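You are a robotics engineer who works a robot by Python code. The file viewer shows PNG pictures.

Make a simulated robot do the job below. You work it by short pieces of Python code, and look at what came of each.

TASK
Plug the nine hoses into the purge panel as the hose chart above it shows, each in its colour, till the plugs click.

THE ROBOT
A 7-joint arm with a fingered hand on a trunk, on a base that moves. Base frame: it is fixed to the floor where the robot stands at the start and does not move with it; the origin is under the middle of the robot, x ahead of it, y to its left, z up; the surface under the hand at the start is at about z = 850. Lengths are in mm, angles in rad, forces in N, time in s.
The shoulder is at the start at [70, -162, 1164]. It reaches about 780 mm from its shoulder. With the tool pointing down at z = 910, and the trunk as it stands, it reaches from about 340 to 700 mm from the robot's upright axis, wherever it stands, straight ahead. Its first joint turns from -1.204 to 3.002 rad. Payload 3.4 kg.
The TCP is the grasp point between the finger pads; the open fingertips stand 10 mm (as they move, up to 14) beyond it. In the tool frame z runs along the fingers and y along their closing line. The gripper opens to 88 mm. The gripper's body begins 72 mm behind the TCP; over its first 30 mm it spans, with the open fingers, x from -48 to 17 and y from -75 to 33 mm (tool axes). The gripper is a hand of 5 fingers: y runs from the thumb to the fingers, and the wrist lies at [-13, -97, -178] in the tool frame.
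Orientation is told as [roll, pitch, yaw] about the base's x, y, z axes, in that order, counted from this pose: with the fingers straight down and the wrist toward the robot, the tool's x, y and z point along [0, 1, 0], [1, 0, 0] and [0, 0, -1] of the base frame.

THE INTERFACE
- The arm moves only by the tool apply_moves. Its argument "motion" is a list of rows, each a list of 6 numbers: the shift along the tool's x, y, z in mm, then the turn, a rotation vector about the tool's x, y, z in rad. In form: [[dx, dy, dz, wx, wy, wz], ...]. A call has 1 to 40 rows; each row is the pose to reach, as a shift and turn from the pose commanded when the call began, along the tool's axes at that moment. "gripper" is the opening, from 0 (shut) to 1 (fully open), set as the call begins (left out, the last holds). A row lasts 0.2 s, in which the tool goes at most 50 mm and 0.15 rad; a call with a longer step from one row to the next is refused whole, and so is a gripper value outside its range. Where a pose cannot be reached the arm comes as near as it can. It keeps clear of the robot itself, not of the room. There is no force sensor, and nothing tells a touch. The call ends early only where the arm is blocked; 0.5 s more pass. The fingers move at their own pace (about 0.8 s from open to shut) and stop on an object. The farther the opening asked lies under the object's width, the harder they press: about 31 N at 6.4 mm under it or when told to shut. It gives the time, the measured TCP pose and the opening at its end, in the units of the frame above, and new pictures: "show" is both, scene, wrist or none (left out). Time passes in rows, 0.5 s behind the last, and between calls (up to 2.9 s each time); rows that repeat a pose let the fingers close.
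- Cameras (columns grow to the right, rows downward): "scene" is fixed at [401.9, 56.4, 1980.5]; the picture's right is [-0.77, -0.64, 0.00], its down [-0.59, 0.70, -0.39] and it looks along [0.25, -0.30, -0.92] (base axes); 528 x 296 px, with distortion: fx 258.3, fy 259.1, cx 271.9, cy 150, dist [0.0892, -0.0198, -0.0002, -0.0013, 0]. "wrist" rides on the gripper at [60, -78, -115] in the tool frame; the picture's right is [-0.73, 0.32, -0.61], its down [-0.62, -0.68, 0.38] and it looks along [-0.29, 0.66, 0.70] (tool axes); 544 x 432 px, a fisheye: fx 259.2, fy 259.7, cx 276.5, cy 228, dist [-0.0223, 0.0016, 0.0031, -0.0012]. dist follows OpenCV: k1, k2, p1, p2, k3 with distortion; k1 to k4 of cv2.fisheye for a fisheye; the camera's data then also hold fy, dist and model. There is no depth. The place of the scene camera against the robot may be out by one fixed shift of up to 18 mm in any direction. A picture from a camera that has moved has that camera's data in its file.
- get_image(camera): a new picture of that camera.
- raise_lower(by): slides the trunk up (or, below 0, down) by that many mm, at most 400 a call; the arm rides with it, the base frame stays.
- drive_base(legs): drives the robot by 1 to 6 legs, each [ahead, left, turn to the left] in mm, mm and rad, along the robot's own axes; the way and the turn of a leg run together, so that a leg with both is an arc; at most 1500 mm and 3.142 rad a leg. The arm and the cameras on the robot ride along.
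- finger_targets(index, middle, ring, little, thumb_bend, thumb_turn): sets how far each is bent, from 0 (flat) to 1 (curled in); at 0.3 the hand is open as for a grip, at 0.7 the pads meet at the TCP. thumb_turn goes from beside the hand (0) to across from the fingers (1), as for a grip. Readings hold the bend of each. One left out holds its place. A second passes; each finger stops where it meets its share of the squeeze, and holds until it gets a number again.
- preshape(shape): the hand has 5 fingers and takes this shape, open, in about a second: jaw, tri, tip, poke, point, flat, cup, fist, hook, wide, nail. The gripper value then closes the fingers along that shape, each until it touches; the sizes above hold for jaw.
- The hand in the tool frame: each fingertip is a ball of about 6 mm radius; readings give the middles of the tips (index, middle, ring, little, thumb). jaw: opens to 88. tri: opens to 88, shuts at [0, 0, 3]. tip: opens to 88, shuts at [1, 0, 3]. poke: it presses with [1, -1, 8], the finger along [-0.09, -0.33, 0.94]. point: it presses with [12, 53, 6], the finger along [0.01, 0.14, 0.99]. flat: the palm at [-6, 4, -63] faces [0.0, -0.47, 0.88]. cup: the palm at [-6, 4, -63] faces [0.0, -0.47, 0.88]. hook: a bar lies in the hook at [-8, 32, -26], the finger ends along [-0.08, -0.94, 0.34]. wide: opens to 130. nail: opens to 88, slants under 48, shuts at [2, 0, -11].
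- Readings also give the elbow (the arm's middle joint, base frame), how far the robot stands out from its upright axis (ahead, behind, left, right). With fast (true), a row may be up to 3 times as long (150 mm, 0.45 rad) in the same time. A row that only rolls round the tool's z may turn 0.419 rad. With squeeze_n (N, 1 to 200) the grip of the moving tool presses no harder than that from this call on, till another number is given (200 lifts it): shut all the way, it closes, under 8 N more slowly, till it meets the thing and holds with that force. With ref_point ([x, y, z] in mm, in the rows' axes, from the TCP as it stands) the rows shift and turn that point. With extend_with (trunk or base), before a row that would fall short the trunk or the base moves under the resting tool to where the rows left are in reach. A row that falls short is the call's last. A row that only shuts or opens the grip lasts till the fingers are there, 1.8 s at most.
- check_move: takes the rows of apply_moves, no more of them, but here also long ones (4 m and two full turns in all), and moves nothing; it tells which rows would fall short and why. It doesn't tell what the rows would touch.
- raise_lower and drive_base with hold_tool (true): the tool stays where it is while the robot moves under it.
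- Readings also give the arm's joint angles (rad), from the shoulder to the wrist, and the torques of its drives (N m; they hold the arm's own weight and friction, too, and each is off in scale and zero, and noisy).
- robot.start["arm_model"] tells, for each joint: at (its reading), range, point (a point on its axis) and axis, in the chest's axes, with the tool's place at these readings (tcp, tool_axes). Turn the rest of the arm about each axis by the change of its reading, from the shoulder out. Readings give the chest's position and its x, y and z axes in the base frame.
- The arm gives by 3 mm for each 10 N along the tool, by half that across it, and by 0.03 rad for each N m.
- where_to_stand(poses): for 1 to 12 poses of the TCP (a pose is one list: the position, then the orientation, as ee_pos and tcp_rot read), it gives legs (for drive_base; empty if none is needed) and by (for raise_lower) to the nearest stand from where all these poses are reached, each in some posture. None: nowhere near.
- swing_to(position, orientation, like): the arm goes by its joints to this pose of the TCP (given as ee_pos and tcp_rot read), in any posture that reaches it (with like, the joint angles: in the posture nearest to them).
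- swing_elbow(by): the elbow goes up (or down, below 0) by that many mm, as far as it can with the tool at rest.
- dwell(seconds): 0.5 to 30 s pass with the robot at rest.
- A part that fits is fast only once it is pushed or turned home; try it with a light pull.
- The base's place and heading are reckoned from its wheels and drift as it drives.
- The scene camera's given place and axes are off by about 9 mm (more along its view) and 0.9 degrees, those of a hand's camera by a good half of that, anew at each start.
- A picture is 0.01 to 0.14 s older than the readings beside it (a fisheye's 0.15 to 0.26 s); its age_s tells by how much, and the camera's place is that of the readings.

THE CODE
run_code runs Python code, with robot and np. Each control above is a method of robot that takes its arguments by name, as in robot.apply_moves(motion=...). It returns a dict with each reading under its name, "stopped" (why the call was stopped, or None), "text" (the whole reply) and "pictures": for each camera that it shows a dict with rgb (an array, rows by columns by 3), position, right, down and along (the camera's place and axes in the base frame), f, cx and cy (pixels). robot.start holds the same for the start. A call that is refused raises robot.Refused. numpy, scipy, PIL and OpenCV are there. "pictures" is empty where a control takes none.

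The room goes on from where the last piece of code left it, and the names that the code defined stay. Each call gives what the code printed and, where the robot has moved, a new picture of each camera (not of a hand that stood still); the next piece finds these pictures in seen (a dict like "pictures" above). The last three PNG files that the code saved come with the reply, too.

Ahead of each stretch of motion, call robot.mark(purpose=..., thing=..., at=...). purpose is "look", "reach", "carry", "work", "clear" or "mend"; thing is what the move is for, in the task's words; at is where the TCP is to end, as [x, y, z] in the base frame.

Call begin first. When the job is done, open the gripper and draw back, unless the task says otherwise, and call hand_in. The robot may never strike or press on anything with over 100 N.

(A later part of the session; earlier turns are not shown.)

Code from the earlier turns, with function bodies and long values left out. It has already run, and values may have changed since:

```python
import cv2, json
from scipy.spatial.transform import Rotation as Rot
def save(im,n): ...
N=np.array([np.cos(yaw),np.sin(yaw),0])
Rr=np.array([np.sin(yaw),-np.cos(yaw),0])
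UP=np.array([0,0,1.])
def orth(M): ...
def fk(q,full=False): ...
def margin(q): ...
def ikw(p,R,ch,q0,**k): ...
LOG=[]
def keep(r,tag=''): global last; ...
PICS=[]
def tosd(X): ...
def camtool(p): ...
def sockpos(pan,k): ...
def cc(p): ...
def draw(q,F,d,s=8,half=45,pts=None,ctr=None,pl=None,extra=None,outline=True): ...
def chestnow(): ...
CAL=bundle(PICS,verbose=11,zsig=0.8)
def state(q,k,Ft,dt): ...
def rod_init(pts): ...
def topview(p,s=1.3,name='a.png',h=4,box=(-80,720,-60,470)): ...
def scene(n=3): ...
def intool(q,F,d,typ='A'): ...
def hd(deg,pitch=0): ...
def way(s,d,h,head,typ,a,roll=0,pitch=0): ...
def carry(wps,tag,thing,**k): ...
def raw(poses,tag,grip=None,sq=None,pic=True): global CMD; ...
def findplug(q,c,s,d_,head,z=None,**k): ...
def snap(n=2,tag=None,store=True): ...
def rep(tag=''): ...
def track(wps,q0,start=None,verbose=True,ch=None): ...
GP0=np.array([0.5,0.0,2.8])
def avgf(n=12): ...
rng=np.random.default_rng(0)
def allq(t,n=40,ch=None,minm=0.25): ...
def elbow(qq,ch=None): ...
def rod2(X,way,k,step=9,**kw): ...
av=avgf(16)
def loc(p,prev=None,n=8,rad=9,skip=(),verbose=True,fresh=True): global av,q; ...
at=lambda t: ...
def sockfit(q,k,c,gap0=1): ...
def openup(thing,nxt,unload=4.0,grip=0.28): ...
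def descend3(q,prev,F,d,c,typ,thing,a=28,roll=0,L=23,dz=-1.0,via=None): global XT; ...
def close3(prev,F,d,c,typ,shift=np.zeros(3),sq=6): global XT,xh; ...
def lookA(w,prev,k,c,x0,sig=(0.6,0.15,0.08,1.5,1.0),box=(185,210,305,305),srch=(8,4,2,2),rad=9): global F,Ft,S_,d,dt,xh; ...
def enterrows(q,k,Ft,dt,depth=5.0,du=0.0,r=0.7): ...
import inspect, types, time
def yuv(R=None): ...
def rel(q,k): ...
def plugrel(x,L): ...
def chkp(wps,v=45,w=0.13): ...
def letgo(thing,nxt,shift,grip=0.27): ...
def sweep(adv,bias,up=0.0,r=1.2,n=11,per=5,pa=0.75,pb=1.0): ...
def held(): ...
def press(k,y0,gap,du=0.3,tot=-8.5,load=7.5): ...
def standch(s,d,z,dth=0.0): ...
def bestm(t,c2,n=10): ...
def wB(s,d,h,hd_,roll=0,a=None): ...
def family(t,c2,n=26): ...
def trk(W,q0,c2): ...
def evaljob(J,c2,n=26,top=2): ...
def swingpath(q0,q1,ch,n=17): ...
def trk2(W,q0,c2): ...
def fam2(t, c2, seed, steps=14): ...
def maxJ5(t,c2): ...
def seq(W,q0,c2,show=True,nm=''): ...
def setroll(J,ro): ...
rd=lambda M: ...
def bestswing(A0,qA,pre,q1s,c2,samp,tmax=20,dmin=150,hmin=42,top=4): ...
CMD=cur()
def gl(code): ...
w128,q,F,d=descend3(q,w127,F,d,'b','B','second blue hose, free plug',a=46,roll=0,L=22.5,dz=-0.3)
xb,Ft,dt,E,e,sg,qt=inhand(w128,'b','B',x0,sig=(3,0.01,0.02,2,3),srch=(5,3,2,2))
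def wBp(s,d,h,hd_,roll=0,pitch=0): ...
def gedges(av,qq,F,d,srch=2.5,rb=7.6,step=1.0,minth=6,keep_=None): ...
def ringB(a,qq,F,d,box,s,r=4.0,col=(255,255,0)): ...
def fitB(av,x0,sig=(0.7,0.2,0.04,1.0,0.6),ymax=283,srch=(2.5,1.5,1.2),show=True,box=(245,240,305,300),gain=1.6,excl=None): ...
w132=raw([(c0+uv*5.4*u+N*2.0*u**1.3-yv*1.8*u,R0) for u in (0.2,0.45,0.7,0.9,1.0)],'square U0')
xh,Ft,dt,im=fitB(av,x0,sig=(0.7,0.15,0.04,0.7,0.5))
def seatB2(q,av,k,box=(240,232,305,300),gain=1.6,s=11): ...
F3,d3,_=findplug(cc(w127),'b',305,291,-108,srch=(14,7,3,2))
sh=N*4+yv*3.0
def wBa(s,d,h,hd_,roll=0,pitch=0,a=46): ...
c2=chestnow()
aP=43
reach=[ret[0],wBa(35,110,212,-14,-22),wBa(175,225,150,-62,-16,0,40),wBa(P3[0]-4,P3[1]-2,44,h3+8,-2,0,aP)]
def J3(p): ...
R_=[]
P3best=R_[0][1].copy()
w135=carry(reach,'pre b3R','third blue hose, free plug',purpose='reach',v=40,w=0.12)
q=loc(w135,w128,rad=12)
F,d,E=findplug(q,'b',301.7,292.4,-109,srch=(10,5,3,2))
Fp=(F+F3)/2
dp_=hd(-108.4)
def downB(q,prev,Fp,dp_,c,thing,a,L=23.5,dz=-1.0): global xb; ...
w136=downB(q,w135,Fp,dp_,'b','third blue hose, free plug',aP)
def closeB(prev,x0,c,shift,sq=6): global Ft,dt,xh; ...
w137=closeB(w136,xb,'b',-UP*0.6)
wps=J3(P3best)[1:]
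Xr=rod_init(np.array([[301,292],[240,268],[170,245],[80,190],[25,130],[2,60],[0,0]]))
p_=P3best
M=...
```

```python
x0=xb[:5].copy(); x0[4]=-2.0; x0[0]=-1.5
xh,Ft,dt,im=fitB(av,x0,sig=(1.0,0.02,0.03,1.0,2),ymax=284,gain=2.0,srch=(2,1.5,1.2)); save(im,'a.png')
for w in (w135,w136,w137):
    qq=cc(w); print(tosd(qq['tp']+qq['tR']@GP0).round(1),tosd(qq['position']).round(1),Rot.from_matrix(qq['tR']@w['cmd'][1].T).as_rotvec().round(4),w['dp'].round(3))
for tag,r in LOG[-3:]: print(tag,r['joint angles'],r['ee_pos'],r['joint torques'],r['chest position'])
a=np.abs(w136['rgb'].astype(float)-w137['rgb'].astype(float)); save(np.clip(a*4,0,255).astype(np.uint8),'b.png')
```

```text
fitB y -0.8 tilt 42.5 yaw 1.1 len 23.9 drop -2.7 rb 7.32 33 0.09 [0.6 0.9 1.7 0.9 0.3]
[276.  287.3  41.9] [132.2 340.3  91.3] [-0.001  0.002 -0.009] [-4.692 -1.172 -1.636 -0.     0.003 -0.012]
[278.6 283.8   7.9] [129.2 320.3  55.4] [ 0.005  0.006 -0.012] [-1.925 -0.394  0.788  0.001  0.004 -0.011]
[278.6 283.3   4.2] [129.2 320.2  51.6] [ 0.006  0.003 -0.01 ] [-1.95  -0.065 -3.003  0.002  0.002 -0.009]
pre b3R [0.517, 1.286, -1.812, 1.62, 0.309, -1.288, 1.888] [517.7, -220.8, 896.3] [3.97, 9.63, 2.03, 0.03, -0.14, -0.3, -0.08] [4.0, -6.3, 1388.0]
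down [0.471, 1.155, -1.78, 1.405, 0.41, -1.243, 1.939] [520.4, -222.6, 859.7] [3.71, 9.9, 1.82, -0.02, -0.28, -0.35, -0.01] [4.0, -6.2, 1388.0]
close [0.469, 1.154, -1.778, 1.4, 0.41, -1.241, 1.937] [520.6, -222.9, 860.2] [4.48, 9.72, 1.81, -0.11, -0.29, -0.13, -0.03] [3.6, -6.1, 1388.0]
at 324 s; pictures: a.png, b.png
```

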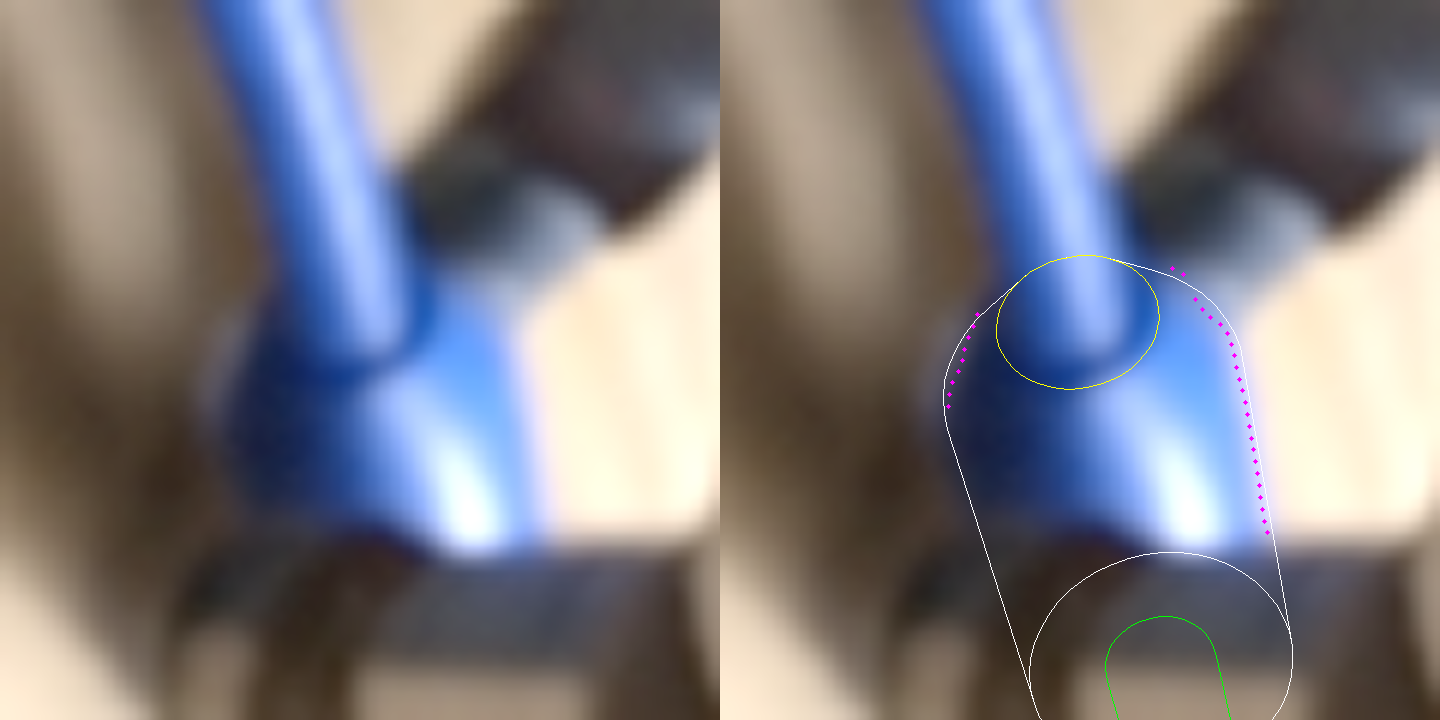

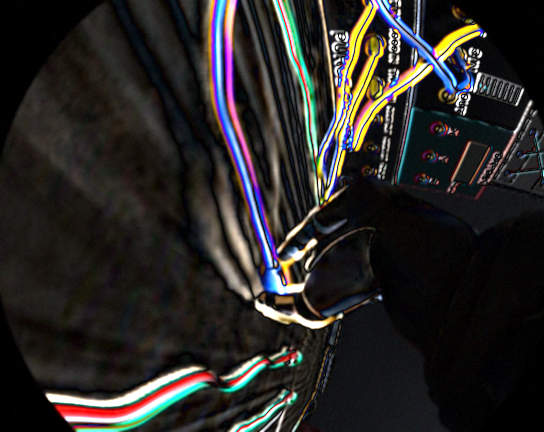

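```python
robot.mark(purpose='mend',thing='third blue hose, free plug',at=[float(v) for v in CMD[0]+UP*2.6])
c0_,R0_=CMD[0].copy(),CMD[1].copy()
w138=raw([(c0_,R0_),(c0_+UP*2.6,R0_)],'loosen',grip=0.24); rep()
q=loc(w138,w137,rad=6); x0=xb[:5].copy(); x0[4]=-0.5
xb,Ft,dt,im=fitB(av,x0,sig=(2,0.01,0.03,1.0,3),ymax=287,gain=2.0,srch=(3,2,1.2)); save(im,'a.png')
```

```text
loosen rows 2 stopped None err s,d,h [ 0.6 -0.9 -1. ] [-0.3 -1.  -1.3] gap 21.1 t 326.0
     idx [-0.1, 15.7, 2.3] thumb [-0.6, -18.2, 3.2] F push,right,up [-0.6  0.2 -3.3]
loc 12 t3IN t3OUT tX tY tHI tRO tHO tTO tm2l tm2r tdl tdtl med 0.17 sg [1.14 1.2  1.19] err [-0.1  2.2 -4.2]
fitB y -1.8 tilt 42.6 yaw 1.0 len 24.1 drop -0.6 rb 7.61 49 0.13 [0.6 0.5 1.2 0.9 0.4]
at 326 s; pictures: scene, wrist, a.png
```

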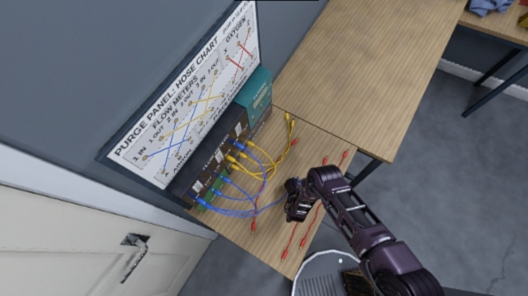

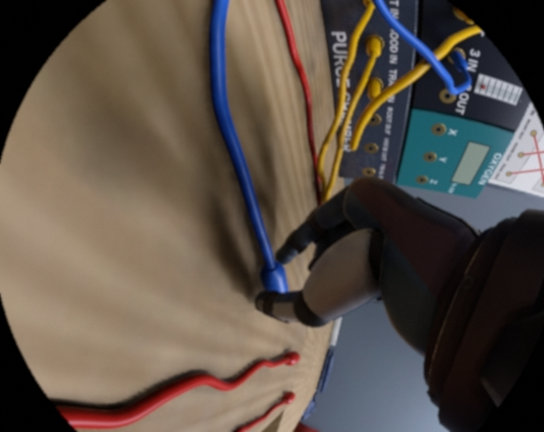

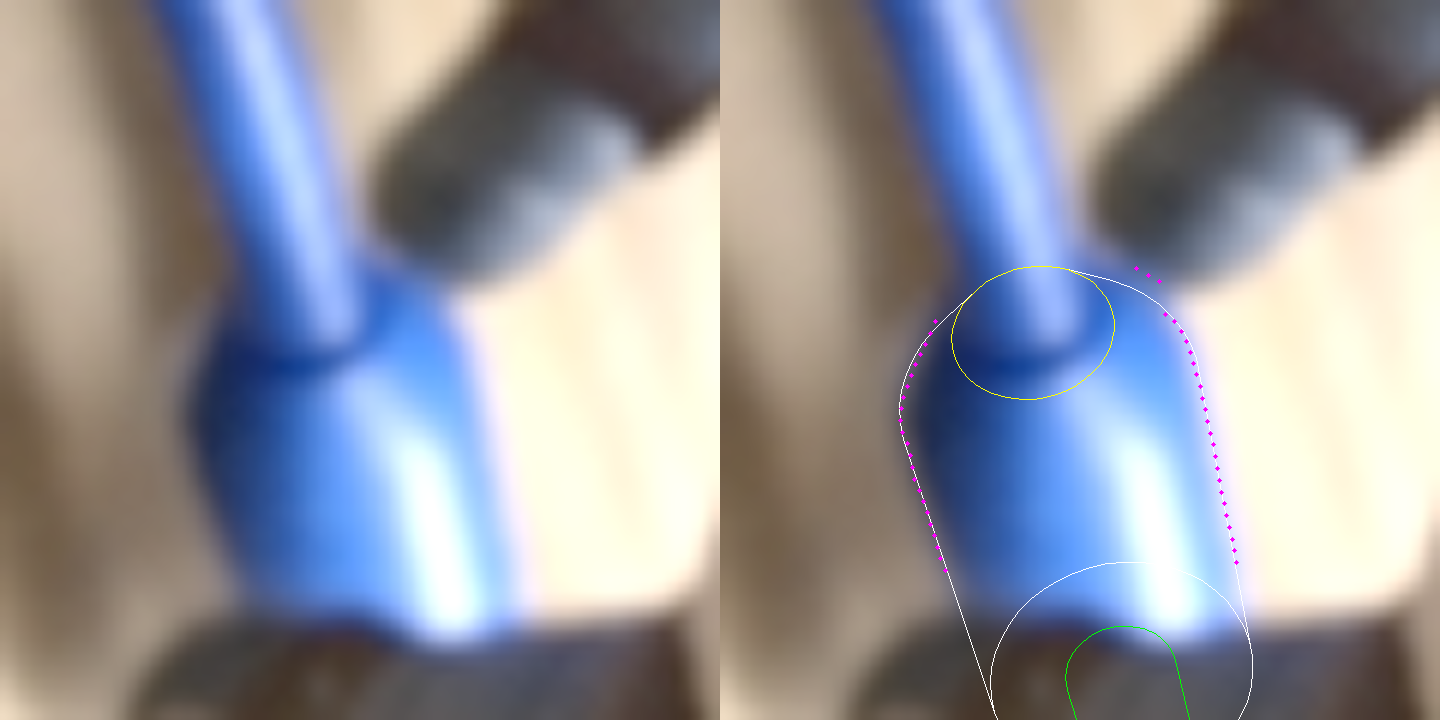

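```python
w139=closeB(w138,xb,'b',UP*0.4); XB=xh[:5].copy(); FT0=np.array(last['fingertips'])
```

```text
close rows 2 stopped None err s,d,h [-0.6  0.3  0.4] [-0.9 -0.5 -1. ] gap 7.2 t 327.1
loc 12 t3IN t3OUT tX tY tHI tRO tHO tTO tm2l tm2r tdl tdtl med 0.16 sg [1.15 1.19 1.2 ] err [-0.8  2.2 -2.6]
     idx [1.4, 10.8, 4.3] thumb [0.2, -11.9, 2.8] F push,right,up [ 0.3 -1.5 -0.8]
fitB y -0.2 tilt 43.9 yaw -0.0 len 24.1 drop 0.9 rb 7.65 39 0.26 [0.6 1.2 1.9 0.8 0.3]
at 327 s; pictures: scene, wrist, a.png
```

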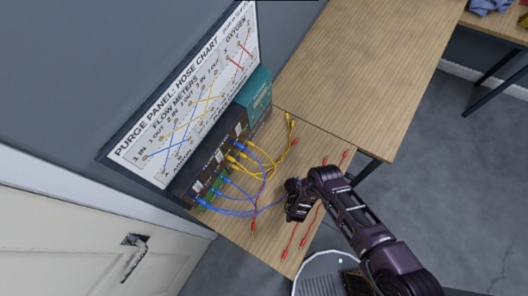

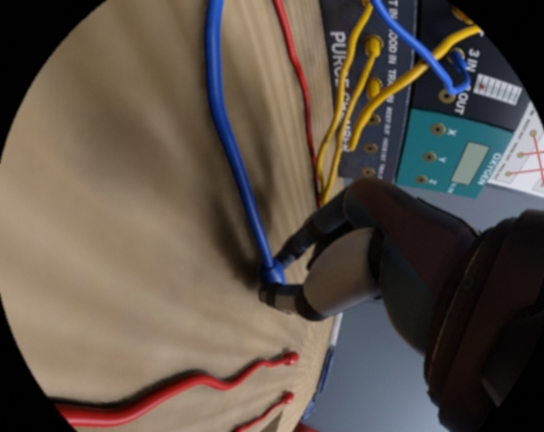

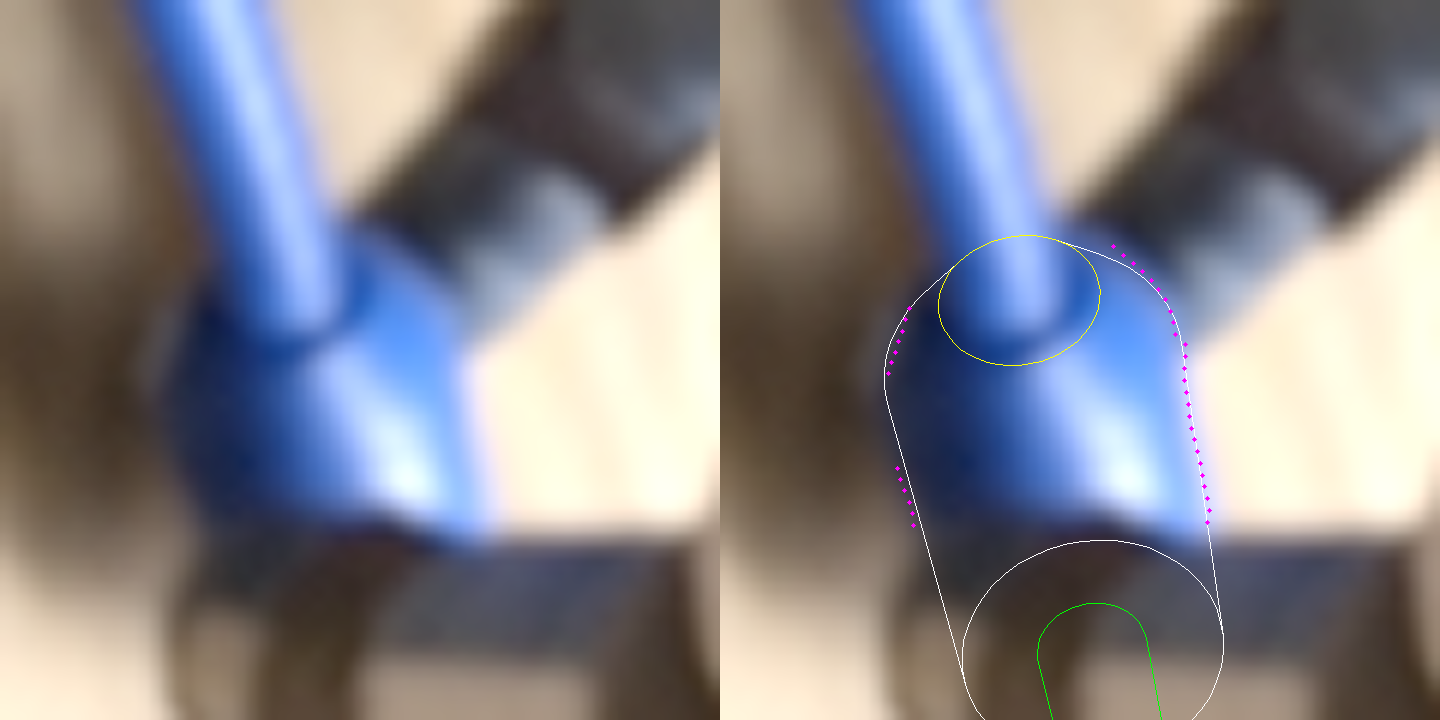

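```python
ims=[]
for i,p in enumerate(PICS):
    if p['stand']==1 and any(t_ in p['tag'] for t_ in ('y3','close','pre L5','pinch')) and i>30 and i<85:
        print(i,p['tag'],None if 'tips' not in p else (np.array(p['tips'])[0].tolist(),np.array(p['tips'])[4].tolist()),'B' if abs(p['tR'][2,2])<0.8 else 'A')
```

```text
37 close ([-0.4, 12.0, 3.1], [1.4, -13.9, 3.3]) A
53 pre y3 ([0.3, 19.7, 4.6], [0.5, -19.3, 3.4]) B
55 close ([1.0, 8.7, 3.7], [-0.9, -12.8, 2.8]) B
56 pre L5 ([2.1, 0.8, 3.1], [-6.0, -2.1, 1.8]) B
57 pre y3b ([-0.7, 18.8, 3.6], [0.3, -20.1, 2.7]) B
59 close ([-0.1, 11.6, 3.6], [0.4, -14.2, 3.0]) B
60 close ([-0.1, 11.6, 3.6], [0.4, -14.2, 3.0]) B
61 lift y3 ([1.0, 10.1, 4.4], [0.1, -12.7, 2.2]) B
62 lift y3 ([1.0, 10.1, 4.4], [0.1, -12.7, 2.2]) B
63 pre L5 ([1.5, 3.3, 2.4], [0.4, -6.5, 1.7]) B
64 pre L5 ([1.5, 3.3, 2.4], [0.4, -6.5, 1.7]) B
65 setdown y3 ([2.6, 3.4, 3.6], [0.9, -6.8, 1.8]) B
67 shift y3 ([3.9, 21.1, 4.0], [-0.5, -21.0, 2.4]) A
70 pre L5 ([1.6, 12.1, 3.8], [1.1, -11.8, 2.1]) B
75 pinch L5 ([1.1, 10.3, 3.6], [0.6, -13.0, 1.3]) B
at 327 s; pictures: none, as the robot has not moved
```

```python
ims=[]
for i,dr_ in ((55,1.5),(60,-2.5),(69,-0.5),(70,-0.5)):
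    p=PICS[i]; print(i,p['tag'],np.array(p['tips'])[[0,4]].tolist() if 'tips' in p else None)
    x_,_,_,im=fitB(p['rgb'].astype(float),[-1,np.radians(45),0,22,dr_],sig=(1.0,0.03,0.03,2,3),ymax=284,gain=2.0,srch=(3,2,1.2)); ims.append(cv2.resize(im[:,720:],(420,420)))
save(np.hstack(ims),'a.png')
```

```text
55 close [[1.0, 8.7, 3.7], [-0.9, -12.8, 2.8]]
fitB y -0.9 tilt 46.4 yaw -0.0 len 19.3 drop 2.6 rb 8.05 55 0.23 [0.9 1.  1.6 1.4 0.5]
60 close [[-0.1, 11.6, 3.6], [0.4, -14.2, 3.0]]
fitB y 0.5 tilt 46.9 yaw -0.3 len 20.3 drop -3.1 rb 7.25 34 0.12 [1.5 0.9 1.7 2.2 0.6]
69 middle [[1.6, 12.1, 3.8], [-0.1, -10.9, 2.1]]
fitB y -0.6 tilt 46.5 yaw -0.5 len 18.6 drop -0.9 rb 7.75 47 0.21 [1.  1.  1.7 1.5 0.5]
70 pre L5 [[1.6, 12.1, 3.8], [1.1, -11.8, 2.1]]
fitB y -0.0 tilt 50.1 yaw -0.7 len 19.6 drop -0.4 rb 7.55 43 0.26 [1.2 1.1 1.8 1.8 0.4]
at 327 s; pictures: a.png
```

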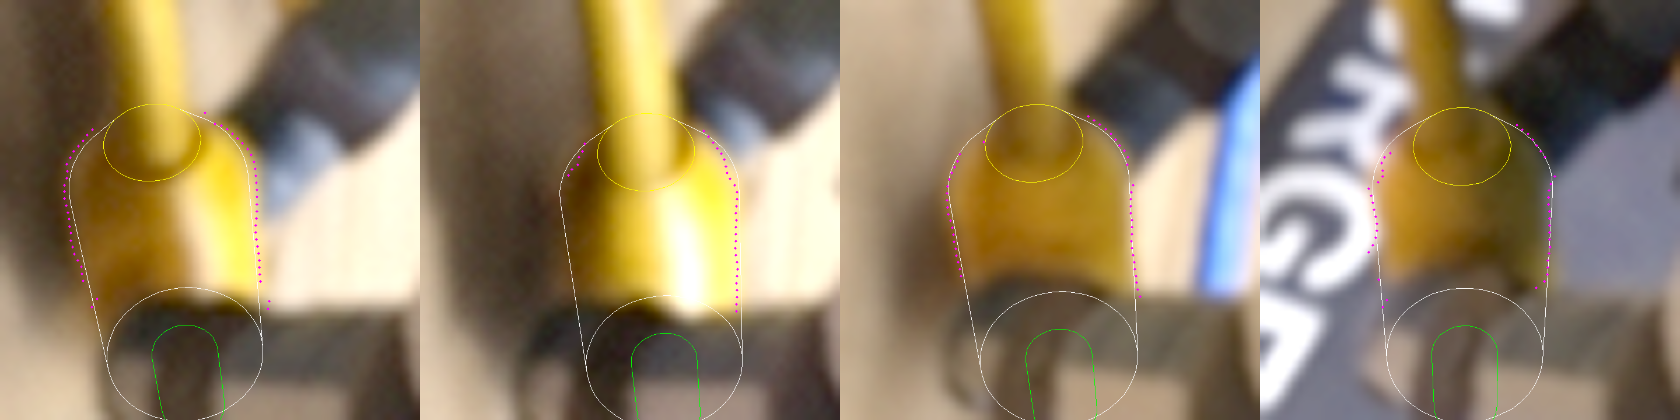

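```python
t0=time.time(); qn=np.array(last['joint angles']); R2=[]
def mom(p_):
    Xs,M=rod2(Xr,[(279,284,7.4,-108,0),(272,275,46,-108+p_[0],0),(p_[2],p_[3],p_[4],p_[5],p_[7]),(175,p_[8],p_[9],p_[10],p_[12]),(135,66,177,-3,2),(129,48,159,0,0)],'L0',step=16,ell=120,mu=0.35,mp=60); return np.linalg.norm(M,axis=1).max()
lo=np.array([0,-8,190,150,120,-70,-30,-3,85,185,-30,-48,0,-32.]); hi=np.array([14,0,260,230,190,-45,5,15,125,225,-8,-20,15,-20.])
while time.time()-t0<45:
    p_=rng.uniform(lo,hi) if len(R2)<15 else np.clip(sorted(R2,key=lambda r:r[0])[rng.integers(3)][1]+(hi-lo)*0.15*rng.normal(size=14),lo,hi)
    sc,Q_,s_=trk(J3(p_),qn,c2)
    if sc<0.02: continue
    m6=np.abs(Q_[:,5]).min(); mm=mom(p_); R2.append((mm+12*max(0,s_-0.42)+12*max(0,0.3-m6)+10*max(0,0.12-sc),p_,Q_,s_,m6,mm,sc))
R2.sort(key=lambda r:r[0]); print(len(R2))
for r in R2[:4]: print(round(r[0],1),r[1].round().tolist(),r[2][-1].round(2),np.round(r[3:],2))
```

```text
53
4.8 [14.0, -4.0, 201.0, 198.0, 127.0, -53.0, -4.0, 9.0, 85.0, 209.0, -12.0, -35.0, 8.0, -32.0] [ 0.9   1.32 -1.47  1.12  1.48 -0.39 -1.38] [0.44 0.36 4.53 0.11]
4.9 [12.0, -6.0, 199.0, 174.0, 153.0, -45.0, 3.0, 2.0, 85.0, 225.0, -14.0, -44.0, 12.0, -32.0] [ 0.81  1.32 -1.35  1.12  1.45 -0.42 -1.39] [0.42 0.38 4.89 0.17]
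5.0 [14.0, -4.0, 190.0, 179.0, 135.0, -53.0, -1.0, 2.0, 87.0, 219.0, -16.0, -34.0, 8.0, -32.0] [ 0.86  1.32 -1.42  1.12  1.47 -0.4  -1.38] [0.44 0.36 4.7  0.15]
5.0 [13.0, -6.0, 190.0, 179.0, 132.0, -45.0, 2.0, 2.0, 91.0, 223.0, -17.0, -36.0, 9.0, -32.0] [ 0.82  1.32 -1.36  1.12  1.46 -0.41 -1.38] [0.44 0.38 4.69 0.17]
at 327 s; pictures: none, as the robot has not moved
```

```python
wps=J3(R2[1][1])[1:-1]
S_=sockpos(CAL['pan'],'U2'); wps[-1]=(wps[-1][0]-Rr*3.0+UP*2.5-N*1.0,wps[-1][1])
w140=carry(wps,'pre U2','third blue hose to socket 2 IN',v=32,w=0.1,sq=16,grip=0)
FREE=last; rep()
q=loc(w140,w132,rad=12); rel(q,'U2')
x0=XB.copy(); x0[1]-=0.08
xh,Ft,dt,im=fitB(av,x0,sig=(0.7,0.2,0.04,1.0,1.0),srch=(3.5,2.5,1.5,1.2)); state(q,'U2',Ft,dt); save(im,'a.png')
```

```text
pre U2 rows 27 stopped None err [ 0.3  1.5 -0.9] [-0.9 -0.1 -1.7] [-0.004 -0.     0.003] gap 0.0 q [0.719, 1.398, -1.325, 1.337, 1.129, -0.396, -1.012] t 333.8
     idx [3.7, -6.3, -0.4] thumb [-6.0, 4.7, 0.2] F push,right,up [0. 0. 0.]
loc 8 t2OUT tB tC tHI tON tGE tm1l tm1r med 0.1 sg [0.17 0.51 0.18] err [ 5.2  2.1 -2.7]
(y,out,u) index [-5.5 55.6 -5.2] thumb [ 5.5 48.1  0.9] mid [ 0.  51.8 -2.2] centre [ 0.8 51.1 -5.4]
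fitB y 0.0 tilt 32.1 yaw 0.3 len 24.0 drop 1.0 rb 7.43 24 0.32 [0.5 2.  2.3 0.7 0.4]
U2 tip (right,out,up) [-1.1 13.6  0.3] face [ 0.3 27.3 -1.9] dir deg right,up [-5.7  9.3]
at 335 s; pictures: scene, wrist, a.png
```

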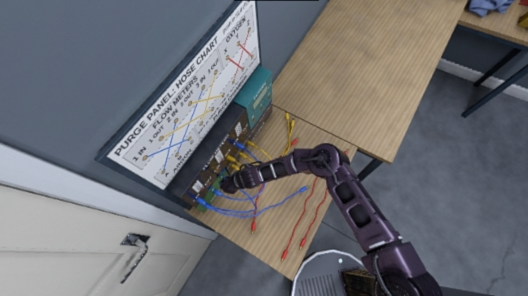

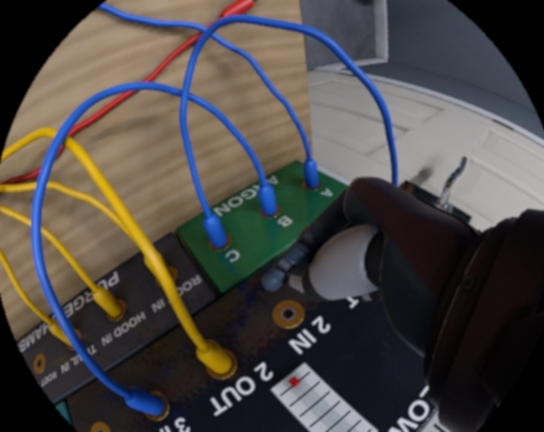

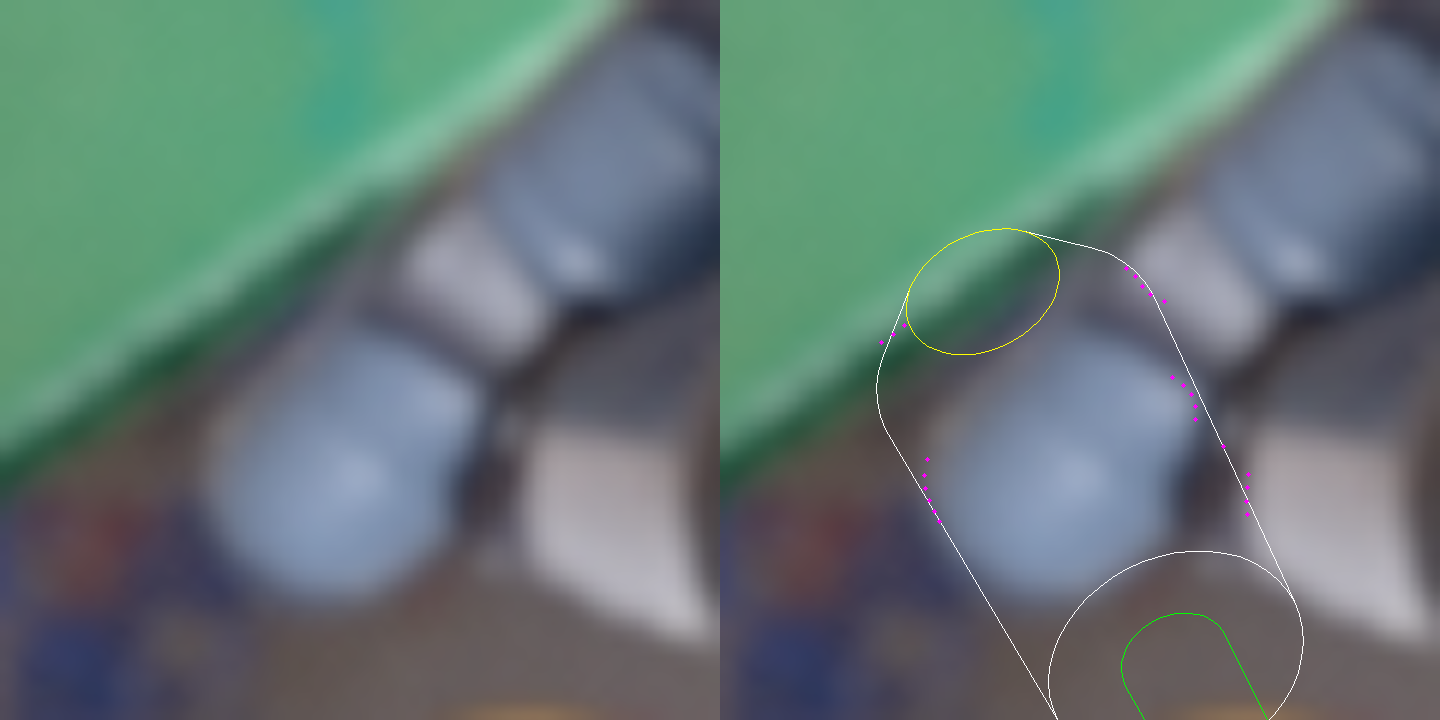

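```python
save(topview(scene(),1.6),'b.png'); print(last['joint angles'])
```

```text
[0.719, 1.398, -1.325, 1.337, 1.129, -0.396, -1.012]
at 335 s; pictures: b.png
```

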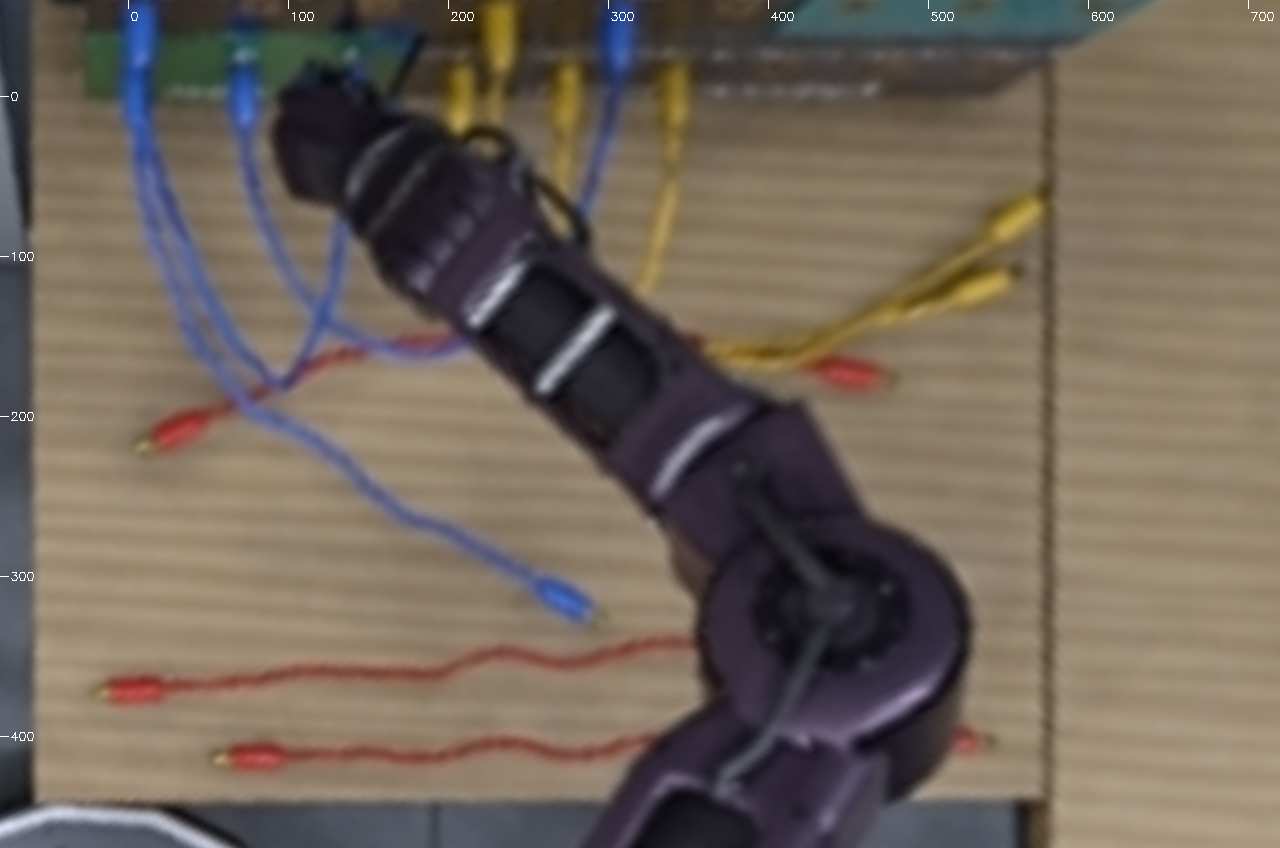

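```python
P3=np.array([267,314.]); h3=-122
for st in ((-25.8,748.8,1388),(-25.8,748.8,1445),(-110,749,1388),(-110,749,1330)):
  c2=standch(*st)
  for a in (44,38):
    W0=wBa(P3[0],P3[1],8,h3,0,0,a); o=[]
    for sd_ in ([0.55,1.15,-1.9,1.42,0.45,-1.24,1.98],[1.0,1.1,-2.4,1.42,0.6,-1.2,2.1],[-0.1,0.05,0.9,1.4,-0.9,-0.9,0.3]):
        qq,e,er=ikw(W0[0],W0[1],c2,sd_,wreg=0.01,wlim=0.01); o.append((qq.round(2).tolist(),round(e+100*er,1)))
    print(st,a,o)
for nm,t in (('A',way(P3[0],P3[1],8,h3,'A',28,0)),):
    for qq in allq(t,n=30,minm=0.05): print(nm,qq.round(2),round(margin(qq),2),elbow(qq))
```

```text
(-25.8, 748.8, 1388) 44 [([0.58, 1.1, -1.9, 1.4, 0.68, -1.31, 2.04], np.float64(0.0)), ([0.81, 1.04, -2.28, 1.4, 0.8, -1.21, 2.15], np.float64(0.0)), ([-0.03, -0.03, 0.97, 1.4, -0.97, -1.03, 0.43], np.float64(0.0))]
(-25.8, 748.8, 1388) 38 [([0.55, 1.16, -1.88, 1.47, 0.6, -1.24, 2.13], np.float64(0.0)), ([0.81, 1.1, -2.28, 1.47, 0.7, -1.16, 2.25], np.float64(0.0)), ([-0.06, -0.04, 1.0, 1.47, -0.83, -1.0, 0.38], np.float64(0.0))]
(-25.8, 748.8, 1445) 44 [([0.46, 0.91, -1.85, 1.05, 0.71, -1.17, 1.98], np.float64(0.0)), ([0.63, 0.85, -2.22, 1.05, 0.89, -1.07, 2.09], np.float64(0.0)), ([-0.0, 0.07, 0.91, 1.05, -1.08, -0.93, 0.72], np.float64(0.0))]
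(-25.8, 748.8, 1445) 38 [([0.45, 0.97, -1.85, 1.15, 0.64, -1.11, 2.1], np.float64(0.0)), ([0.64, 0.91, -2.23, 1.15, 0.78, -1.02, 2.23], np.float64(0.0)), ([-0.03, 0.04, 0.96, 1.15, -0.96, -0.87, 0.64], np.float64(0.0))]
(-110, 749, 1388) 44 [([0.45, 1.18, -1.91, 1.27, 0.64, -1.08, 2.03], np.float64(0.0)), ([0.68, 1.12, -2.29, 1.27, 0.73, -1.0, 2.15], np.float64(0.0)), ([-0.11, 0.13, 1.05, 1.27, -0.81, -0.92, 0.38], np.float64(0.0))]
(-110, 749, 1388) 38 [([0.43, 1.23, -1.9, 1.33, 0.56, -1.01, 2.15], np.float64(0.0)), ([0.68, 1.18, -2.28, 1.33, 0.62, -0.94, 2.27], np.float64(0.0)), ([-0.14, 0.12, 1.08, 1.33, -0.66, -0.9, 0.33], np.float64(0.0))]
(-110, 749, 1330) 44 [([0.55, 1.38, -1.92, 1.55, 0.59, -1.19, 2.01], np.float64(0.0)), ([0.86, 1.34, -2.31, 1.55, 0.64, -1.14, 2.09], np.float64(0.0)), ([-0.13, 0.08, 1.1, 1.55, -0.7, -1.06, 0.16], np.float64(0.0))]
(-110, 749, 1330) 38 [([0.53, 1.43, -1.91, 1.6, 0.52, -1.11, 2.11], np.float64(0.0)), ([0.86, 1.4, -2.3, 1.6, 0.55, -1.07, 2.17], np.float64(0.0)), ([-0.16, 0.09, 1.11, 1.6, -0.55, -1.07, 0.14], np.float64(0.0))]
at 335 s; pictures: none, as the robot has not moved
```

```python
c2=chestnow(); aP=42
reach=[wBa(140,105,205,-14,-32,0,42),wBa(200,215,150,-58,-12,0,40),wBa(P3[0]-4,P3[1]-6,42,h3+13,-3,0,aP-2)]
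Qa=seq([CMD]+reach+[wBa(P3[0],P3[1],8,h3,0,0,aP)],last['joint angles'],c2,nm='reach')
r=chkp(reach+[wBa(P3[0],P3[1],8,h3,0,0,aP)])
if 'every row' in r['text']:
    w141=carry(reach,'pre b3R','third blue hose, free plug',purpose='mend',v=40,w=0.12,grip=0.26)
    FREE=last
    q=loc(w141,w135,rad=12)
    F,d,E=findplug(q,'b',285,326,-122,srch=(12,6,3,2))
    save(draw(q,F,d,s=7,half=50,pts=E[:,:2]),'a.png')
```

```text
reach 0.1 end [0.5, 1.14, -1.79, 1.42, 0.62, -1.31, 2.03] step 0.38 |J6|min 0.4 worst joint 6 [203. 364. 399.]
18 every row is in reach
fingertips at the last pose, as now bent (base frame): [[479.0, -211.0, 859.0], [493.0, -195.0, 897.0], [488.0, -200.0, 910.0], [485.0, -202.0, 920.0], [490.0, -223.0, 864.0]]
pre b3R rows 19 stopped None err [-1.  -1.  -0.1] [-1.4 -0.9 -2.1] [0.007 0.003 0.002] gap 20.7 q [0.49, 1.297, -1.759, 1.686, 0.41, -1.316, 1.965] t 340.4
loc 12 t3IN t3OUT tX tY tTI tRO tHO tTO tm2l tm2r tdl tdtl med 0.09 sg [1.14 1.2  1.3 ] err [-0.2  5.7 -3.8]
plug face [283.3 323.8   7.4] head -119.6 rb 7.65 94 0.06 [0.12 0.15 0.01]
at 340 s; pictures: scene, wrist, a.png
```

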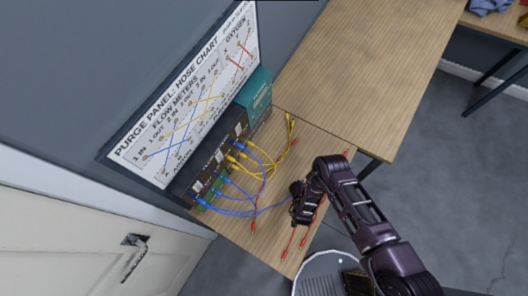

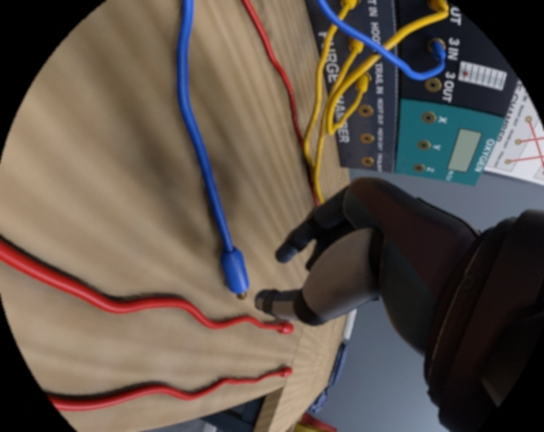

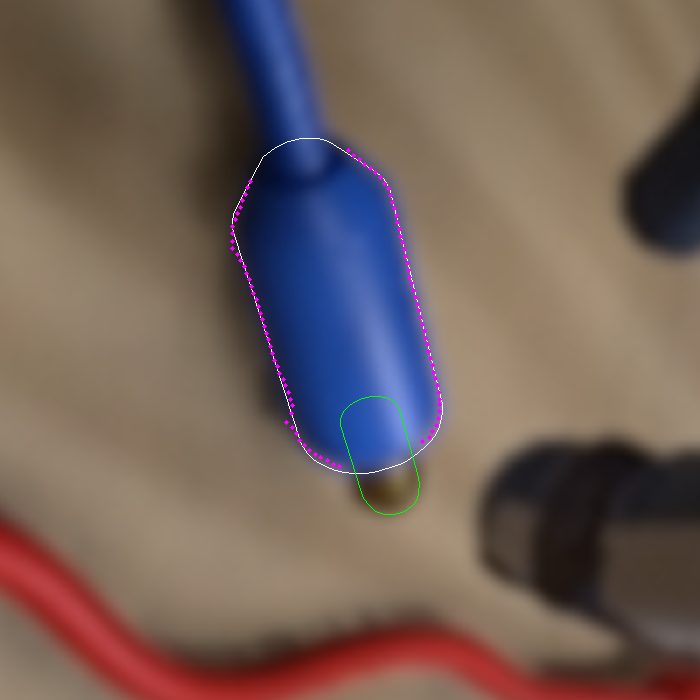

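```python
Fp,dp_=F.copy(),d.copy()
w142=downB(q,w141,Fp,dp_,'b','third blue hose, free plug',aP,L=23,dz=-1.6)
```

```text
down rows 5 stopped None err [-0.1  1.2 -0.3] [-1.3 -0.4 -1.8] [-0.    -0.002  0.004] gap 20.7 q [0.466, 1.14, -1.717, 1.443, 0.564, -1.344, 1.993] t 341.7
loc 8 tX tY tRO tHO tTO tm2r tdl tdtl med 0.12 sg [1.48 1.4  1.51] err [-0.4  2.7 -0.4]
plug [279.5 324.3   7.4] -119.8 7.48 54 0.25 pinch [263.1 309.4   9.1] [1.3, 16.9, 3.7] [-0.1, -18.0, 3.2]
in tool y -4.8 tilt 42.2 yaw -0.2 len 21.6 drop 1.7
     idx [1.3, 16.9, 3.7] thumb [-0.1, -18.0, 3.2] F push,right,up [0.3 0.3 2.9]
in tool y -2.6 tilt 42.2 yaw 0.1 len 24.6 drop 1.7
fitB y -2.7 tilt 42.3 yaw -0.1 len 24.6 drop 3.1 rb 7.61 49 0.23 [0.7 0.5 0.9 1.1 0.4]
at 342 s; pictures: scene, wrist, a.png, b.png
```

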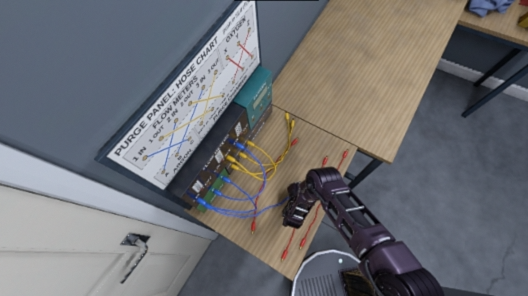

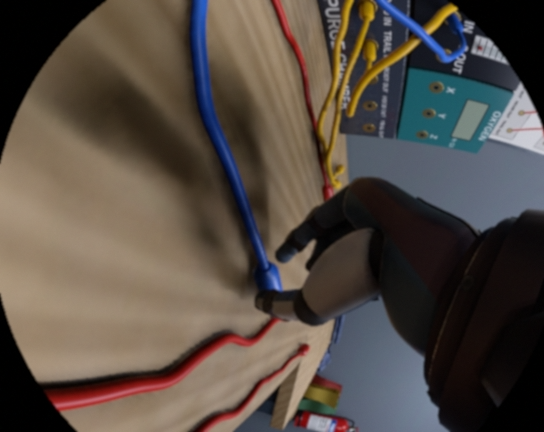

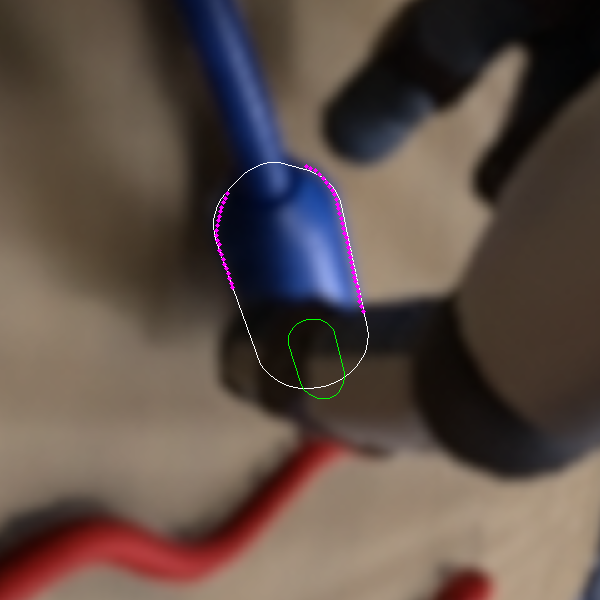

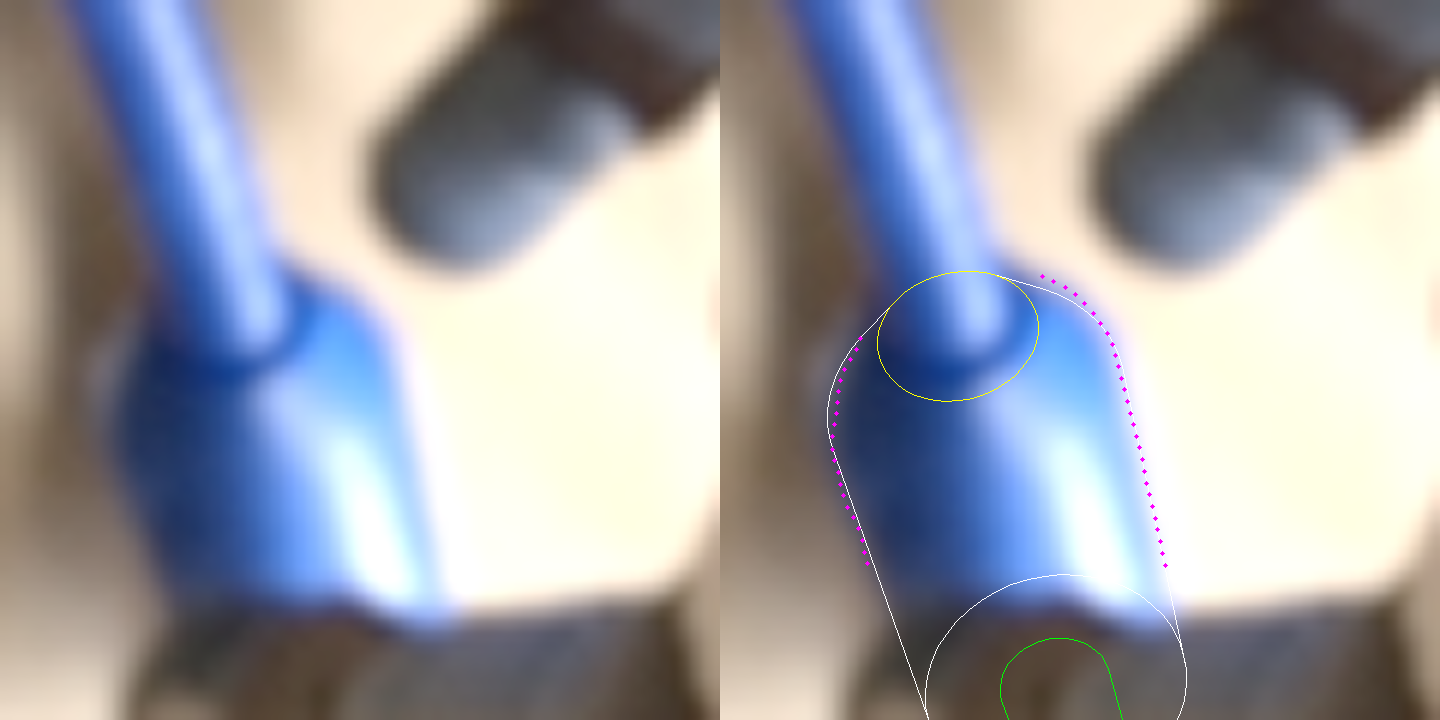

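```python
prev=None
for tag,r in LOG[-9:]:
    if 'joint angles' not in r: continue
    p,R=fk(np.array(r['joint angles'])); C=orth(np.array(r['chest axes']).T); X=C@p+np.array(r['chest position'])
    print(tag.ljust(8),r['clock'],'fk',tosd(X).round(1),'ee',tosd(np.array(r['ee_pos'])).round(1),r['chest position'],r['trunk travel left (down, up)'],np.array(r['chest axes'])[2],r['joint torques'])
for w in (w135,w136,w137,w138,w139,w141,w142): print(w['tag'],'cmd',tosd(w['cmd'][0]).round(1),'cam-read',tosd(camtool(w)[0]).round(1),'loc',tosd(cc(w)['tp']).round(1),w.get('age_s'))
im=robot.get_image(camera='wrist'); print(im.keys(), im.get('clock'), im['pictures']['wrist'].get('age_s'))
a=avgf(6); print(np.abs(cv2.GaussianBlur(a-w142['rgb'],(0,0),1.5)).max())
```

```text
open     317.1 fk [ -5.5  26.8 170.7] ee [ -4.4  25.9 169. ] [4.5, -6.9, 1385.2] [-873.0, 67.0] [ 0.002 -0.001  1.   ] [9.31, 5.61, 5.02, 0.09, -0.24, 0.52, -0.03]
pre b3R  321.8 fk [271.7 282.4  47.8] ee [274.1 282.4  46.8] [4.0, -6.3, 1388.0] [-873.0, 67.0] [ 0.002 -0.002  1.   ] [3.97, 9.63, 2.03, 0.03, -0.14, -0.3, -0.08]
down     323.0 fk [274.3 281.   11.6] ee [276.4 280.1  10.2] [4.0, -6.2, 1388.0] [-873.0, 67.0] [ 0.002 -0.002  1.   ] [3.71, 9.9, 1.82, -0.02, -0.28, -0.35, -0.01]
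close    324.4 fk [275.  280.6  11.6] ee [276.7 279.9  10.7] [3.6, -6.1, 1388.0] [-873.0, 67.0] [ 0.002 -0.002  1.   ] [4.48, 9.72, 1.81, -0.11, -0.29, -0.13, -0.03]
loosen   326.0 fk [275.  280.1  14. ] ee [277.9 279.1  11.9] [4.0, -6.2, 1388.0] [-873.0, 67.0] [ 0.002 -0.002  1.   ] [4.49, 10.43, 1.95, 0.25, -0.19, -0.42, -0.09]
close    327.1 fk [274.7 279.6  15.4] ee [276.8 280.4  13.7] [3.7, -5.9, 1388.0] [-873.0, 67.0] [ 0.002 -0.001  1.   ] [4.33, 10.56, 1.57, -0.08, -0.19, -0.21, -0.07]
pre U2   333.8 fk [121.7  51.3 164. ] ee [123.4  50.  162.6] [4.5, -6.0, 1388.0] [-873.0, 67.0] [ 0.002 -0.002  1.   ] [6.05, 10.37, 4.65, -0.16, -0.23, 0.64, -0.03]
pre b3R  340.4 fk [259.4 308.9  43.8] ee [262.5 308.6  44.3] [4.0, -6.2, 1385.0] [-873.0, 67.0] [ 0.002 -0.002  1.   ] [3.95, 10.54, 1.86, 0.31, -0.17, -0.25, -0.08]
down     341.7 fk [258.9 306.7  11.1] ee [261.  305.8  11.7] [4.0, -6.0, 1385.0] [-873.0, 67.0] [ 0.002 -0.002  1.   ] [3.72, 9.68, 1.78, -0.03, -0.29, -0.32, 0.01]
pre b3R cmd [274.4 282.5  46.4] cam-read [274.1 282.   45.6] loc [274.5 286.9  44.3] 0.204
down cmd [277.4 280.   10.9] cam-read [277.4 281.8   9.3] loc [277.2 283.3  10.3] 0.225
close cmd [277.4 280.   10.3] cam-read [277.6 281.2   9.2] loc [277.1 282.8   6.6] 0.215
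loosen cmd [277.4 280.   12.9] cam-read [277.1 279.1  11.6] loc [277.2 282.2   8.7] 0.205
close cmd [277.4 280.   13.3] cam-read [276.5 279.6  12.2] loc [276.6 282.3  10.7] 0.227
pre b3R cmd [261.7 307.4  44.5] cam-read [262.3 309.   42.4] loc [261.5 313.1  40.7] 0.224
down cmd [262.2 305.9  12. ] cam-read [262.4 307.3  10.1] loc [261.8 308.6  11.6] 0.223
dict_keys(['stopped', 'text', 'taken', 'pictures']) None 0.223
0.9439820099249557
at 342 s; pictures: none, as the robot has not moved
```

```python
for i in range(3):
    im=robot.get_image(camera='wrist'); print(im['taken'],im['text'][:400],im['pictures']['wrist']['age_s'])
print(last['clock'])
```

```text
taken 0.223
 taken 0.223
 taken 0.223
341.7
at 342 s; pictures: none, as the robot has not moved
```

```python
r=keep(robot.dwell(seconds=0.5),'dwell'); w143=snap(); w143['cmd']=CMD; w143['obs']={}
q=loc(w143,w142,rad=6); x0=xb[:5].copy(); x0[4]=0.5
xb,Ft,dt,im=fitB(av,x0,sig=(2,0.01,0.02,1.2,3),ymax=287,gain=2.0,srch=(4,3,2,1.2)); save(im,'a.png')
```

```text
loc 9 tX tY tTI tRO tHO tTO tm2r tdl tdtl med 0.14 sg [1.49 1.5  1.51] err [-1.2  3.3 -3.7]
fitB y -2.2 tilt 42.2 yaw 0.4 len 24.5 drop -1.5 rb 7.62 48 0.11 [0.7 0.5 1.  1.1 0.4]
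at 342 s; pictures: scene, wrist, a.png
```

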